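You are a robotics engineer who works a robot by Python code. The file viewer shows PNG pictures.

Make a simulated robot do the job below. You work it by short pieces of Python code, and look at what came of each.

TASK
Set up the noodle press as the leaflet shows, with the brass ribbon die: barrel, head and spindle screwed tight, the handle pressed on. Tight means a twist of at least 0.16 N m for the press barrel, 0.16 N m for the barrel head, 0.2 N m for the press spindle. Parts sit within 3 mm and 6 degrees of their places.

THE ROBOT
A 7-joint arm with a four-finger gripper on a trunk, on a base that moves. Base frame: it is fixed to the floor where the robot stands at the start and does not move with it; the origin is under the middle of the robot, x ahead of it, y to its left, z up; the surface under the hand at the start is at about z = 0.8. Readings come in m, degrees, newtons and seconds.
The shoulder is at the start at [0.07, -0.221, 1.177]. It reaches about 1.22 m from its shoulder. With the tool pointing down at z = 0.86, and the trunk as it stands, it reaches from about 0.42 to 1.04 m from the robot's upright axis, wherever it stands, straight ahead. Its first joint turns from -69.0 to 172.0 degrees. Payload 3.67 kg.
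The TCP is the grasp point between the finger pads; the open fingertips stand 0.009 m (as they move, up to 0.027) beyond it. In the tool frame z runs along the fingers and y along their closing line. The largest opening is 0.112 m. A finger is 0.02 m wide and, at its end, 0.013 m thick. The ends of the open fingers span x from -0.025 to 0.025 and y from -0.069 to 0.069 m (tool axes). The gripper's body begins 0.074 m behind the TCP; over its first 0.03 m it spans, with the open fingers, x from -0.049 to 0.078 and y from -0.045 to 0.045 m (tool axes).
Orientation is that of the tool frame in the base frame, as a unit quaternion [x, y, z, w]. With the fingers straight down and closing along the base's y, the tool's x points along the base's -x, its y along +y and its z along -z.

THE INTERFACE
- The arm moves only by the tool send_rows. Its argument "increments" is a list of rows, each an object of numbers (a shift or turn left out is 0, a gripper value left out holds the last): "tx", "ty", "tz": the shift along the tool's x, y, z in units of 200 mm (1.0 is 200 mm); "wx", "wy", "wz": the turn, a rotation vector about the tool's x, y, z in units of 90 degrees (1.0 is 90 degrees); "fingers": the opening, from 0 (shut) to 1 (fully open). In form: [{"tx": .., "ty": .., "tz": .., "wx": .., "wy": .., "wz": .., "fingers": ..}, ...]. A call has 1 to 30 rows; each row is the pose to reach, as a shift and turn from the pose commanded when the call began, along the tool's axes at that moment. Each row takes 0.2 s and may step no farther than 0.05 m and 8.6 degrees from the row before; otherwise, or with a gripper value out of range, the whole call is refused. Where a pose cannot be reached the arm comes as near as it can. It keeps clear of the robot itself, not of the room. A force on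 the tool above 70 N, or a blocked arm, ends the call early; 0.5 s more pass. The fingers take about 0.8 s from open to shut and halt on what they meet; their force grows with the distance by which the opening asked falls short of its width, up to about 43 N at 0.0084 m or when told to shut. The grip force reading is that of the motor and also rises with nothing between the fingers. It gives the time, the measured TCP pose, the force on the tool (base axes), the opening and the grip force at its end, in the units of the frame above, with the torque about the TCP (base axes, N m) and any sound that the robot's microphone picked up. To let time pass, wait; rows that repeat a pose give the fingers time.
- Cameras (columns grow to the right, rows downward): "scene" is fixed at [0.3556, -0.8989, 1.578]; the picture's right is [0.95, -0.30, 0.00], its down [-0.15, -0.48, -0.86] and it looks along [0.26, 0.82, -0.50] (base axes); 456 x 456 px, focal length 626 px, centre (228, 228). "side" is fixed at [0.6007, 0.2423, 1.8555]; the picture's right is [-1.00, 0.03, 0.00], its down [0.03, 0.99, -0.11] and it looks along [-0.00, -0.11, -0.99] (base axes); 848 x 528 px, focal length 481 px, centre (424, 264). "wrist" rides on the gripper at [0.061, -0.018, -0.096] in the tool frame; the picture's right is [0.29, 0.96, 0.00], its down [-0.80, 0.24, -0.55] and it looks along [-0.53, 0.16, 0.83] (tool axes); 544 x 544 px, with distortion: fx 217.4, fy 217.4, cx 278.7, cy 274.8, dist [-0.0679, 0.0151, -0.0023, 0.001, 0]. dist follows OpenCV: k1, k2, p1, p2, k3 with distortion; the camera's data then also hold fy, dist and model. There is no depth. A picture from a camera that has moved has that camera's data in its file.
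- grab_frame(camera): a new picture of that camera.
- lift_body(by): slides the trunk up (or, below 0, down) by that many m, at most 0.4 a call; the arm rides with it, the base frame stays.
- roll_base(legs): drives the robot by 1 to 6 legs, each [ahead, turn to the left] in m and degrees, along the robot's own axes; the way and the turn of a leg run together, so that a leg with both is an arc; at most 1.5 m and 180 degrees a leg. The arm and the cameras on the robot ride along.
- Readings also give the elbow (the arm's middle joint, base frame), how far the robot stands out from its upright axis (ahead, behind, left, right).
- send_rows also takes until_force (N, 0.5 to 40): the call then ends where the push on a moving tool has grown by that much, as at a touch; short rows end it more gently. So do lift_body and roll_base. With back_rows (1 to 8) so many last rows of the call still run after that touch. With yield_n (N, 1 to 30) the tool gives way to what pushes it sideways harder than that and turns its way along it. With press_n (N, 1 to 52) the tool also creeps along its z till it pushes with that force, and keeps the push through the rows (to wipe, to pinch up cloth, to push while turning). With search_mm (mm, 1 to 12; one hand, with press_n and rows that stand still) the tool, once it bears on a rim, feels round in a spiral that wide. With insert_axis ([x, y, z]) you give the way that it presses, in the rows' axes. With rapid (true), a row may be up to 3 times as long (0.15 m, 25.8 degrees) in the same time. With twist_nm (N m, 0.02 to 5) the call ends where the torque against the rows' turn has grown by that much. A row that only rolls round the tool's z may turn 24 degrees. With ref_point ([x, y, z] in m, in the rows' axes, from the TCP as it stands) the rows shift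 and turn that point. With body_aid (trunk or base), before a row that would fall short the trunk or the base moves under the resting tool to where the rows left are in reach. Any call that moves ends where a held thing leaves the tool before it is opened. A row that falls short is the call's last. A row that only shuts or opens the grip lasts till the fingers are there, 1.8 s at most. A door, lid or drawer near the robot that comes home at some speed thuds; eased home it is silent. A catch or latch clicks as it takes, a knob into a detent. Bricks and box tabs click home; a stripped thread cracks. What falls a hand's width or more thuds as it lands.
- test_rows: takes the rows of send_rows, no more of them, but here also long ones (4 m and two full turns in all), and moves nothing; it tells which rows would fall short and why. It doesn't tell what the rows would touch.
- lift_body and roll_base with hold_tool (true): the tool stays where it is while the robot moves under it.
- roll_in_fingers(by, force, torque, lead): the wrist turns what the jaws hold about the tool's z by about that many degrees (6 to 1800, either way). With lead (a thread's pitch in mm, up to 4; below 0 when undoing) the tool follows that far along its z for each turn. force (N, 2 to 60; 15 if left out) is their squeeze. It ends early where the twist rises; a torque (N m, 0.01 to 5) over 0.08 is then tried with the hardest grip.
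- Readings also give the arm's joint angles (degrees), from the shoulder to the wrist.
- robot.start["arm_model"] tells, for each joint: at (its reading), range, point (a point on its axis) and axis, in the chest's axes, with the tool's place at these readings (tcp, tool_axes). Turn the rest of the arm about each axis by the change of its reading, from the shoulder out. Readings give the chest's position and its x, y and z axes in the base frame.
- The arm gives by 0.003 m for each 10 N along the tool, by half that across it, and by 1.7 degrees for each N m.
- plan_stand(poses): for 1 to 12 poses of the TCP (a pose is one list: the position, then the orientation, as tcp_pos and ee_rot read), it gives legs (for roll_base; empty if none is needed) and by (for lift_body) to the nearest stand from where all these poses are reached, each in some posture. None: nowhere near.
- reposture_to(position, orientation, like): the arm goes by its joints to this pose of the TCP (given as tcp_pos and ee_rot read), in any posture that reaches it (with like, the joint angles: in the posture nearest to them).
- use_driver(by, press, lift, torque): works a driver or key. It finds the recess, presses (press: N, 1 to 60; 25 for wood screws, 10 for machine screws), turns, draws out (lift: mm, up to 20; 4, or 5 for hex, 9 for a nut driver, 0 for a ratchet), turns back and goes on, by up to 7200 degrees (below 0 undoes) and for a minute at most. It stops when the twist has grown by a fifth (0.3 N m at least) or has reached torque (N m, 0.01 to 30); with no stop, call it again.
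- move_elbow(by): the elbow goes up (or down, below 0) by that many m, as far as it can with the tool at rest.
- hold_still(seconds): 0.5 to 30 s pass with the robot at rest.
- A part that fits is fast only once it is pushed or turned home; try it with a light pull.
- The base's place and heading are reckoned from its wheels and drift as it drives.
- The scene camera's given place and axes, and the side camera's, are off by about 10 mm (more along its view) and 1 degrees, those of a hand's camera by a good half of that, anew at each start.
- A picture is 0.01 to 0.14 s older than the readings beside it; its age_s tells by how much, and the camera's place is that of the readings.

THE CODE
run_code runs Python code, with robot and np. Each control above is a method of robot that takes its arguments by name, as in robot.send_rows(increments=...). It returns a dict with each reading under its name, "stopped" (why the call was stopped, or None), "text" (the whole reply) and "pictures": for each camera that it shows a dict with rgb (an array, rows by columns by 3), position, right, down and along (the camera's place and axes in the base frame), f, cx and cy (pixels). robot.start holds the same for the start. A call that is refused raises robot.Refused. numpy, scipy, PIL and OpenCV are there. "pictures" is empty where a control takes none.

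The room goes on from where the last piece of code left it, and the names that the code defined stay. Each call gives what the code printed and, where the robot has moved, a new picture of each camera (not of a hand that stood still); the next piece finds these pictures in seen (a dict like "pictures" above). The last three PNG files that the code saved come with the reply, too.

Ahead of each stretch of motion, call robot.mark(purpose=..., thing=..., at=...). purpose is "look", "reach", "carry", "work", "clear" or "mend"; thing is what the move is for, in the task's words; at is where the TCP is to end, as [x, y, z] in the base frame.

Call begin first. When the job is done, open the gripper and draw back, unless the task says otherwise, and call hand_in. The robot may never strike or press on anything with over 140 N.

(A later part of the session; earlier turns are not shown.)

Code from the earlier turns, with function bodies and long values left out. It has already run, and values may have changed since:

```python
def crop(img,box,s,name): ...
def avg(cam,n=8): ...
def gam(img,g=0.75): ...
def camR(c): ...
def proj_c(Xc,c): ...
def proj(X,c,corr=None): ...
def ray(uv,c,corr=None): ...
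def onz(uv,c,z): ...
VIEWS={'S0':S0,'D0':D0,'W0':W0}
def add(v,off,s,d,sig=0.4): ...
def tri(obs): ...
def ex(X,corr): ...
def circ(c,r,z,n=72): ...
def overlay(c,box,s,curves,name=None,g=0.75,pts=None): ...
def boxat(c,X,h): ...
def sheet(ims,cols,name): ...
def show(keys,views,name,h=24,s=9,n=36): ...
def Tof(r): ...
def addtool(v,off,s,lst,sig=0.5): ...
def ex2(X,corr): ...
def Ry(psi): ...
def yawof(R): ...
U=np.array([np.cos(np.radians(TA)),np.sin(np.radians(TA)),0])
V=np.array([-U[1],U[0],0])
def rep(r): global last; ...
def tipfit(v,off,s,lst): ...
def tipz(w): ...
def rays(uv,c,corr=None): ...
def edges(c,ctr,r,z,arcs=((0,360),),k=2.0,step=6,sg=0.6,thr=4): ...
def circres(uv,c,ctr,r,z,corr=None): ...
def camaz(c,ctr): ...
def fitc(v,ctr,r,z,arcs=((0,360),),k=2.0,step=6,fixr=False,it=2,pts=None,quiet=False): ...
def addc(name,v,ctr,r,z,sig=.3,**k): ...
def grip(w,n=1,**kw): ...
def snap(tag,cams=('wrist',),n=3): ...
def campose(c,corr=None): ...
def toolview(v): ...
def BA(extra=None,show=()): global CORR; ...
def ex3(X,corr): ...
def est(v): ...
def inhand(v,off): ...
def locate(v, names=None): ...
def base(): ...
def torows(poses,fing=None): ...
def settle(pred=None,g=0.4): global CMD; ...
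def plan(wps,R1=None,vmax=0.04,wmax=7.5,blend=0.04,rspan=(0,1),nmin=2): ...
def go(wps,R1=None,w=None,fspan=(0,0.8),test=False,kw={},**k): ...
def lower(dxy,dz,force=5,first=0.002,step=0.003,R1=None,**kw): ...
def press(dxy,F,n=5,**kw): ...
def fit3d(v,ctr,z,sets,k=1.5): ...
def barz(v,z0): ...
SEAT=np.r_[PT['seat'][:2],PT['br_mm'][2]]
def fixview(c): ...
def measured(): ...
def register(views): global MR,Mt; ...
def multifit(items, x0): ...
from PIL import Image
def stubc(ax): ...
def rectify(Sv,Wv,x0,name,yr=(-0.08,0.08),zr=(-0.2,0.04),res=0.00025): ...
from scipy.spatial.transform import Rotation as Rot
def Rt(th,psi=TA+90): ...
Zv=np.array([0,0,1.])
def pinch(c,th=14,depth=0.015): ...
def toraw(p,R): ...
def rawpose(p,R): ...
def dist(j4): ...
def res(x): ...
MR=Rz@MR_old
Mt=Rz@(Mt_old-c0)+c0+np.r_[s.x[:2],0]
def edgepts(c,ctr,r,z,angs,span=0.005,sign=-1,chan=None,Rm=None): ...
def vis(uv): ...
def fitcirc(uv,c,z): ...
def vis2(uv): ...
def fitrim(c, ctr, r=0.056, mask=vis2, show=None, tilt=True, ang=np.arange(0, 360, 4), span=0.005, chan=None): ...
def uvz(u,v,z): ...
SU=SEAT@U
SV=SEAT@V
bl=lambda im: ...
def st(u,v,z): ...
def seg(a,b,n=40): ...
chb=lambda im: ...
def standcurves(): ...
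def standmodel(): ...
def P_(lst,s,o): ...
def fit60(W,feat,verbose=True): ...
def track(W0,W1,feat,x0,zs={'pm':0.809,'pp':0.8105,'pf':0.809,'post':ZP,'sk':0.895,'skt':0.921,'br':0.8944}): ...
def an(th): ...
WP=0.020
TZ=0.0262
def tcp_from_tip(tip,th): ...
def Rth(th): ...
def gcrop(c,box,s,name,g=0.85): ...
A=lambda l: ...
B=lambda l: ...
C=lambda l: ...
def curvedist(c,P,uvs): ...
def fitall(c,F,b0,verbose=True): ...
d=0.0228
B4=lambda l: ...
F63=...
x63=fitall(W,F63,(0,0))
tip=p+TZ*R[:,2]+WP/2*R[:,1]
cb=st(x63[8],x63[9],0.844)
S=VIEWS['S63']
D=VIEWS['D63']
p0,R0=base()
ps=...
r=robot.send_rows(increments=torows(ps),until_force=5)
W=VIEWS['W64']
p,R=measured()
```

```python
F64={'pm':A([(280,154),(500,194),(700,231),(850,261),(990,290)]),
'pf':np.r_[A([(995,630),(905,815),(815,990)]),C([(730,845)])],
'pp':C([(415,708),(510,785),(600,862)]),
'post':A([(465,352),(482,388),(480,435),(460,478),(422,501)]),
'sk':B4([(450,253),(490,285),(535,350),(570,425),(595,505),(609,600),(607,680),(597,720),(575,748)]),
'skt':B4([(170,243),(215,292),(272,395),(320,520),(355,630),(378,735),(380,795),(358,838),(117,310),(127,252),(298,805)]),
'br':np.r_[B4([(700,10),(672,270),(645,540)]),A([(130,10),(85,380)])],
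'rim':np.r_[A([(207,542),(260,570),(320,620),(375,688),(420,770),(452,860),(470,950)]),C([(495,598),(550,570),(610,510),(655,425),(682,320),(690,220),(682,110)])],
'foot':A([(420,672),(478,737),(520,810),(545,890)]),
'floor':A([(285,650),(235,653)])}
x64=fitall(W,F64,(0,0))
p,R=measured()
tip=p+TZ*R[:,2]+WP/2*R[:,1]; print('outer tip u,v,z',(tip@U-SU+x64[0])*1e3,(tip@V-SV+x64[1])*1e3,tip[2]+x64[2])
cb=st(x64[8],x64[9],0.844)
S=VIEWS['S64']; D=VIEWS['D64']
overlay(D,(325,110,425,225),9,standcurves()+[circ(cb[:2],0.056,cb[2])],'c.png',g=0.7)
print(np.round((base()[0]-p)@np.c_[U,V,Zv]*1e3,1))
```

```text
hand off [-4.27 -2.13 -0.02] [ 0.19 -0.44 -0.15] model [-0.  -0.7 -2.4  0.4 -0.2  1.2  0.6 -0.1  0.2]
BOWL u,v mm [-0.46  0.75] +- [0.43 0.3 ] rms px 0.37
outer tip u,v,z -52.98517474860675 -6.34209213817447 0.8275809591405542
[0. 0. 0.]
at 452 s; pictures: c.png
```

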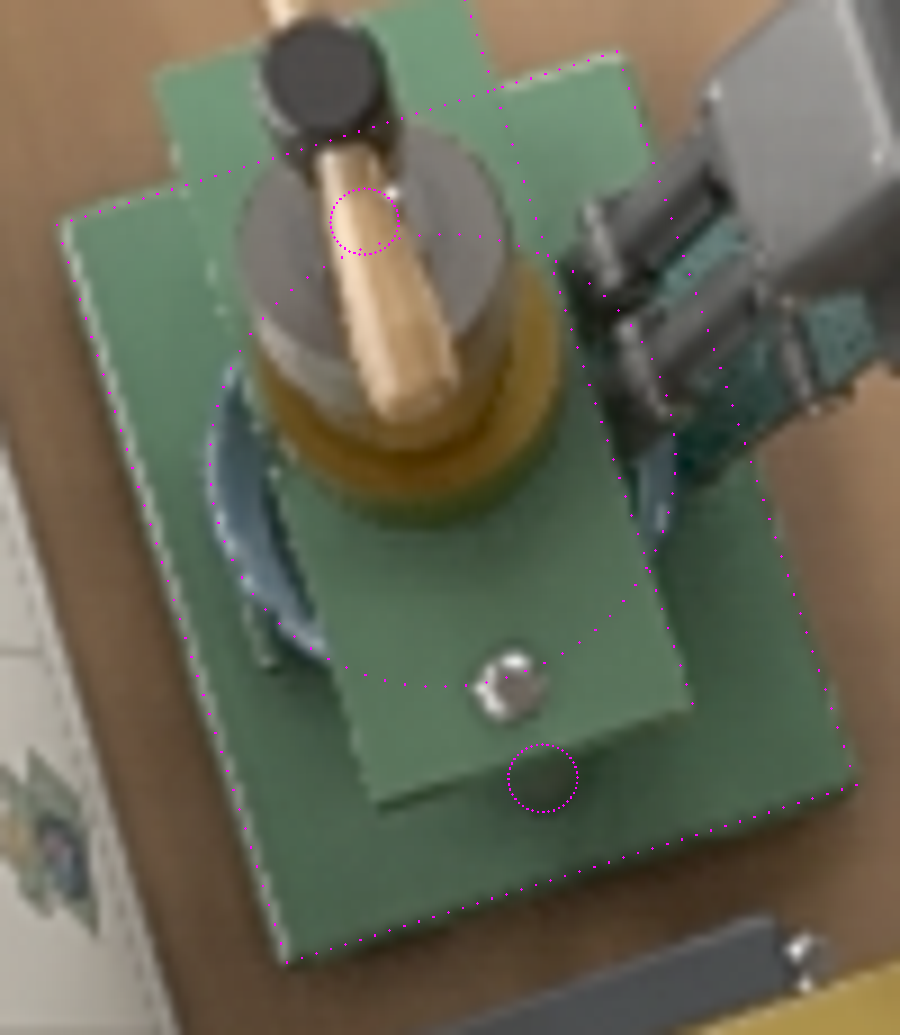

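```python
p0,R0=base()
dr=-np.sin(np.radians(28))*U+np.cos(np.radians(28))*Zv
def Rb(dth): return Rot.from_rotvec(np.radians(dth)*V).as_matrix()@R0
pe=p0+0.004*V-0.095*U+0.10*Zv
ps=[(p0,R0),(p0+0.002*V+0.004*dr,R0),(p0+0.004*V+0.012*dr,R0),(p0+0.004*V+0.026*dr,R0)]
fg=[0.025]*4
q=ps[-1][0]
for f,w_ in ((0.17,0.025),(0.38,0.025),(0.6,0.04),(0.79,0.07),(0.93,0.10),(1.0,0.112)):
    ps.append((q+(pe-q)*f,Rb(12*f))); fg.append(w_)
rows=torows(ps)
for r_,w_ in zip(rows,fg): r_['fingers']=w_/0.112
t=robot.test_rows(increments=rows)['text']; print(t)
print([(round((p_@U-SU)*1e3),round(p_[2],3)) for p_,_ in ps])
if 'every row' in t:
    robot.mark(purpose="clear", thing="bowl", at=[float(x) for x in MR.T@(pe-Mt)])
    r=robot.send_rows(increments=rows)
    rep(r); settle()
    snap(65,cams=('wrist','scene','side'),n=5)
    W=VIEWS['W65']; S=VIEWS['S65']; D=VIEWS['D65']
    overlay(S,(195,190,355,400),5,standcurves()+[circ(cb[:2],0.056,cb[2]),circ(cb[:2],0.049,cb[2]-0.031)],'b.png',g=0.8)
    overlay(D,(325,75,425,225),7,standcurves()+[circ(cb[:2],0.056,cb[2])],'c.png',g=0.7)
    overlay(W,(60,40,330,300),4,standcurves()+[circ(cb[:2],0.056,cb[2],120),circ(SEAT[:2],0.034,0.8944,180)],'a.png',g=0.9)
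```

```text
every row is in reach
[(-57, np.float64(0.854)), (-59, np.float64(0.858)), (-63, np.float64(0.865)), (-69, np.float64(0.877)), (-83, np.float64(0.89)), (-101, np.float64(0.907)), (-119, np.float64(0.924)), (-135, np.float64(0.938)), (-146, np.float64(0.949)), (-152, np.float64(0.954))]
t 454.5 tcp [0.5507, -0.1366, 0.9569] yaw 105.7 tilt [24.28  7.07] F [0.4, 0.1, -0.2] T [0.0, -0.01, 0.01] w 0.112 gf 0.0 stopped None J [151.6, 32.9, 5.9, 136.2, -119.2, -27.8, 9.6]
  | joints allow a turn about the tool's z of: [180.0, -230.0]
cam-derived tcp [ 0.5526 -0.134   0.9563] minus read [ 1.3  0.4 -0.6]
at 455 s; pictures: scene, wrist, side, b.png, c.png, a.png
```

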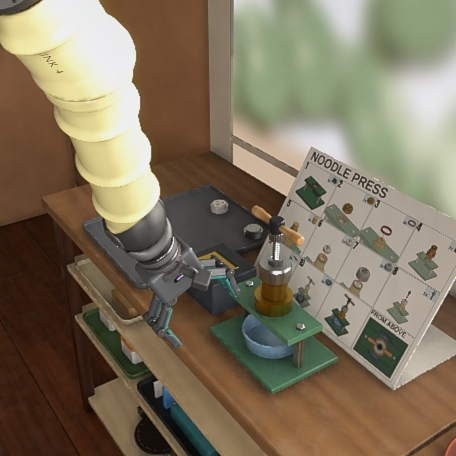

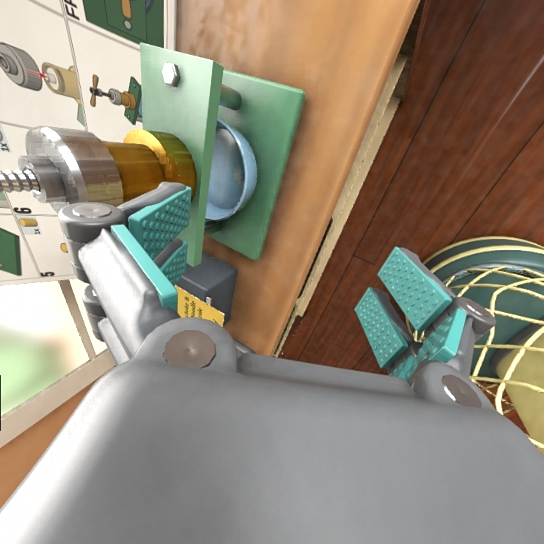

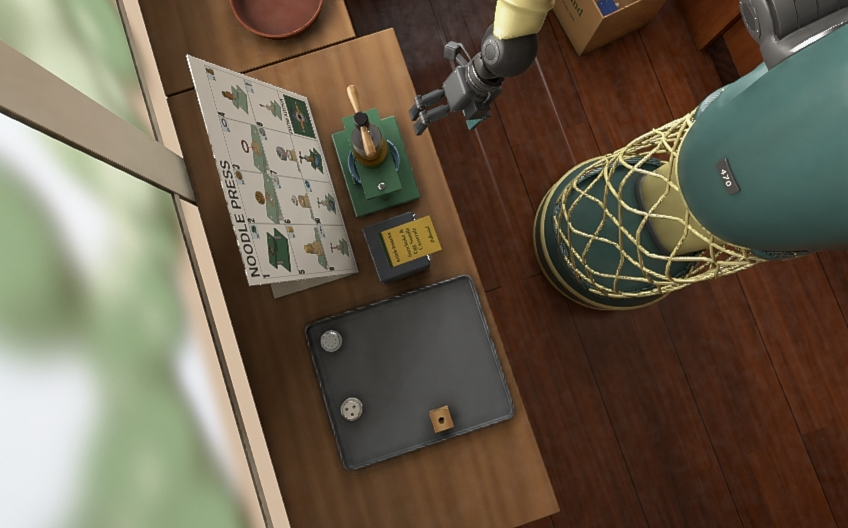

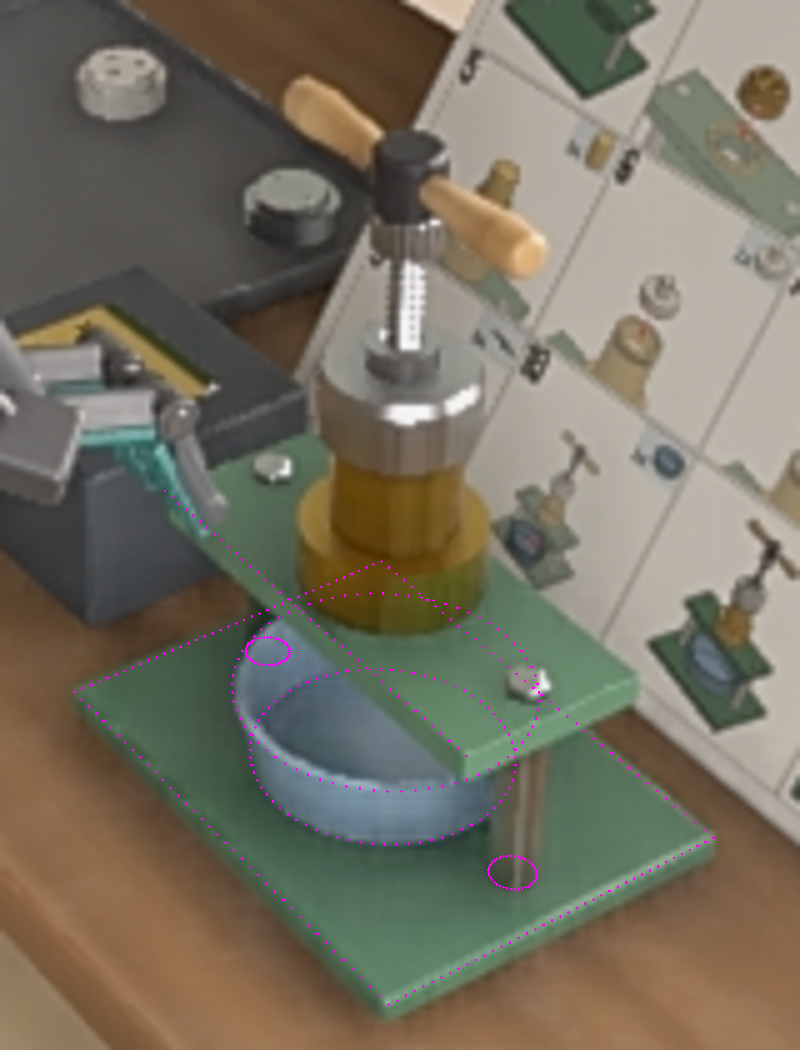

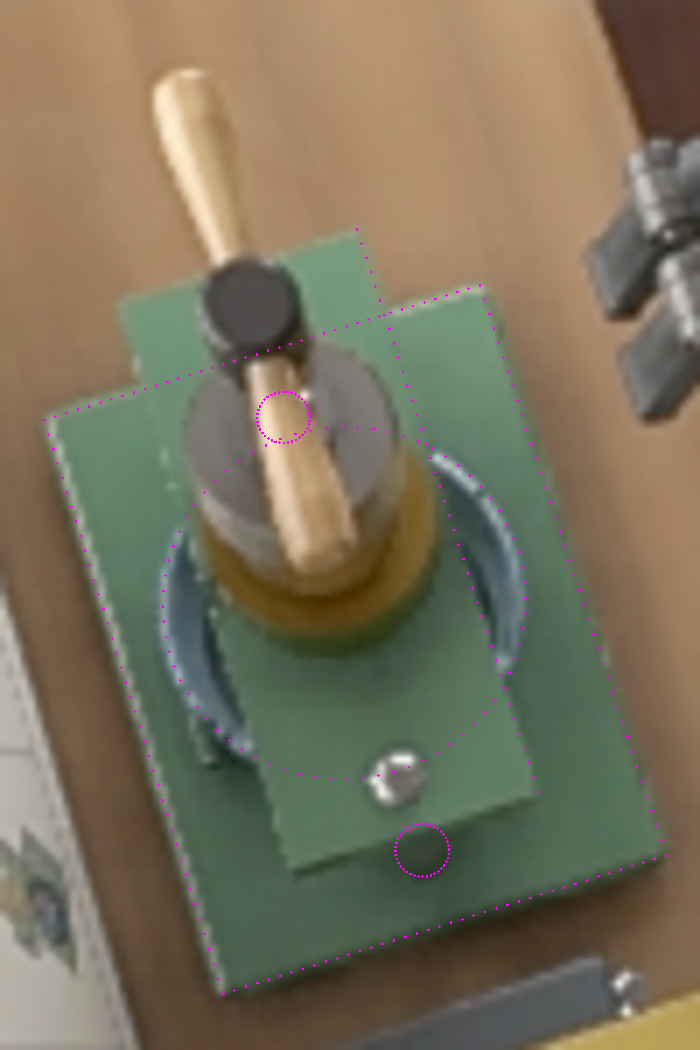

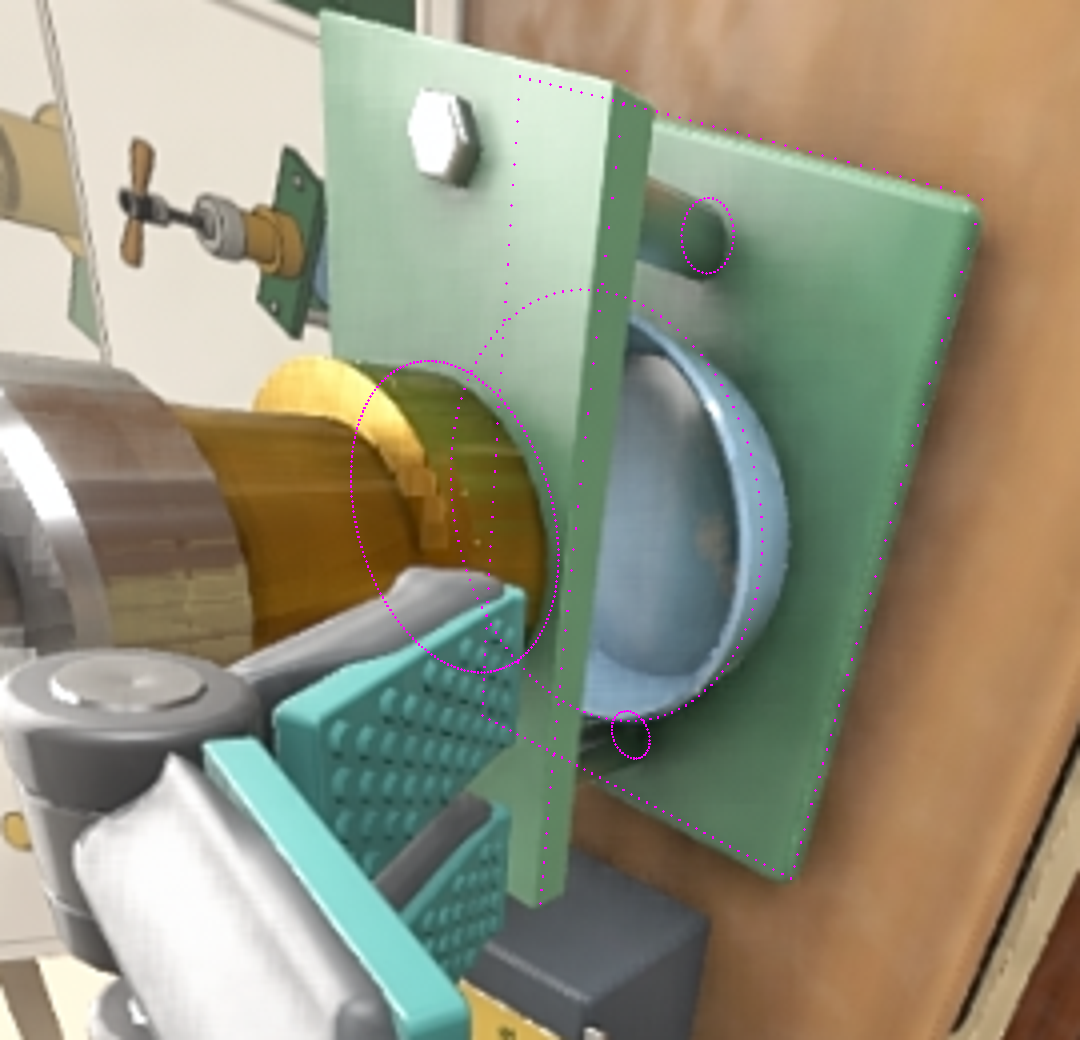

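```python
E=lambda l:P_(l,4,(60,40))
F65={'pm':E([(660,118),(760,143),(860,170),(965,199)]),
'pf':E([(980,250),(925,450),(865,660),(803,865)]),
'pp':E([(600,785),(690,835),(778,880)]),
'post':E([(716,207),(728,230),(724,260),(702,279)]),
'sk':E([(460,383),(495,413),(525,465),(543,540),(543,610)]),
'br':E([(612,90),(590,300),(568,520),(540,850)]),
'rim':E([(635,312),(675,340),(712,390),(742,460),(753,540),(745,620),(715,680),(675,710),(625,722),(590,717)]),
'foot':E([(745,400),(775,460),(790,530),(780,595),(755,645)])}
x65=fitall(W,F65,(0,0))
angs2=np.r_[np.arange(-40,75,4),np.arange(160,255,4)]
uvD,stD=edgepts(D,cb[:2],0.056,0.844,angs2,span=0.004,chan=chb)
m=stD>np.median(stD)*0.6
x,sd=fitcirc(uvD[m],D,0.844); print('side cam bowl u,v,r',np.round([(np.r_[x[:2],0]@U-SU)*1e3,(np.r_[x[:2],0]@V-SV)*1e3,x[2]*1e3],1),round(sd*1e3,2))
d0=np.asarray(robot.start['pictures']['side']['rgb']); d1=np.asarray(D['rgb']).astype(np.uint8)
I=Image.new('RGB',(2*430,500)); I.paste(Image.fromarray(d0).crop((150,0,580,500)),(0,0)); I.paste(Image.fromarray(d1).crop((150,0,580,500)),(430,0)); I.resize((1720,1000),Image.BICUBIC).save('a.png')
```

```text
hand off [-2.07 -2.13 -1.61] [ 0.15 -0.15 -0.08] model [-0.2 -1.4 -4.5 -0.1 -0.  -0.1  0.9  0.   0. ]
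BOWL u,v mm [0.67 0.86] +- [0.75 0.42] rms px 0.29
side cam bowl u,v,r [ 0.5  0.6 56.7] 0.39
at 455 s; pictures: a.png
```

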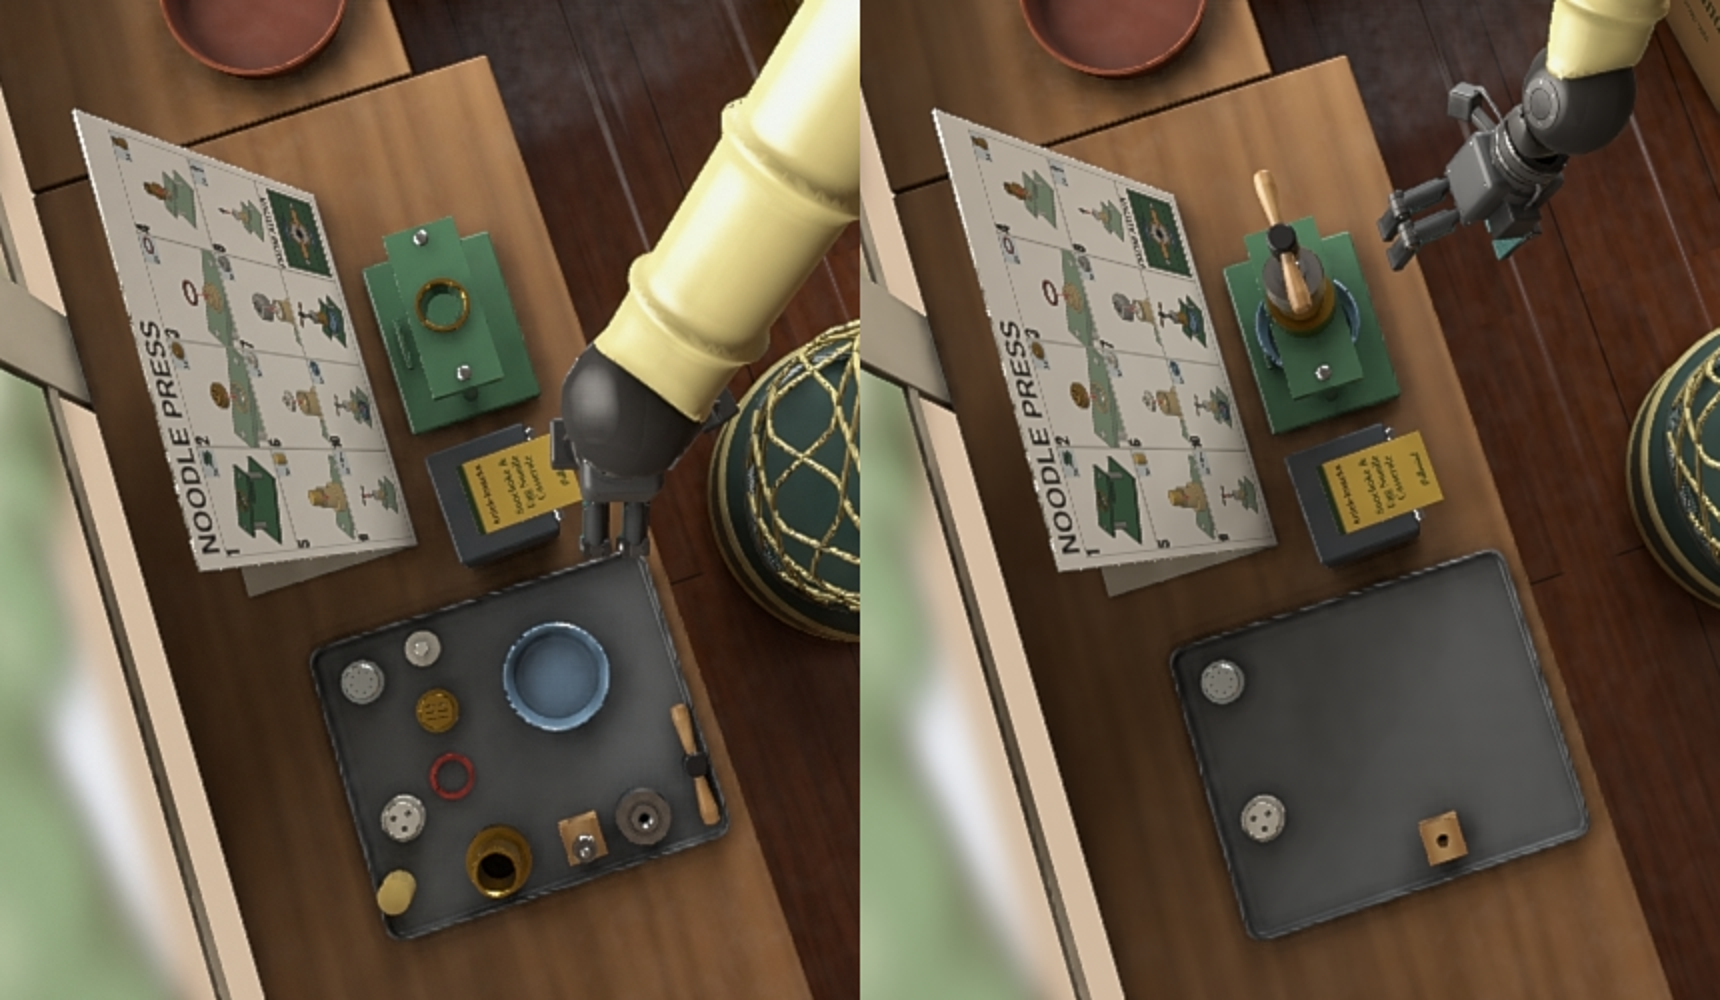

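Request:
hand_in()

```text
Handed in.
```

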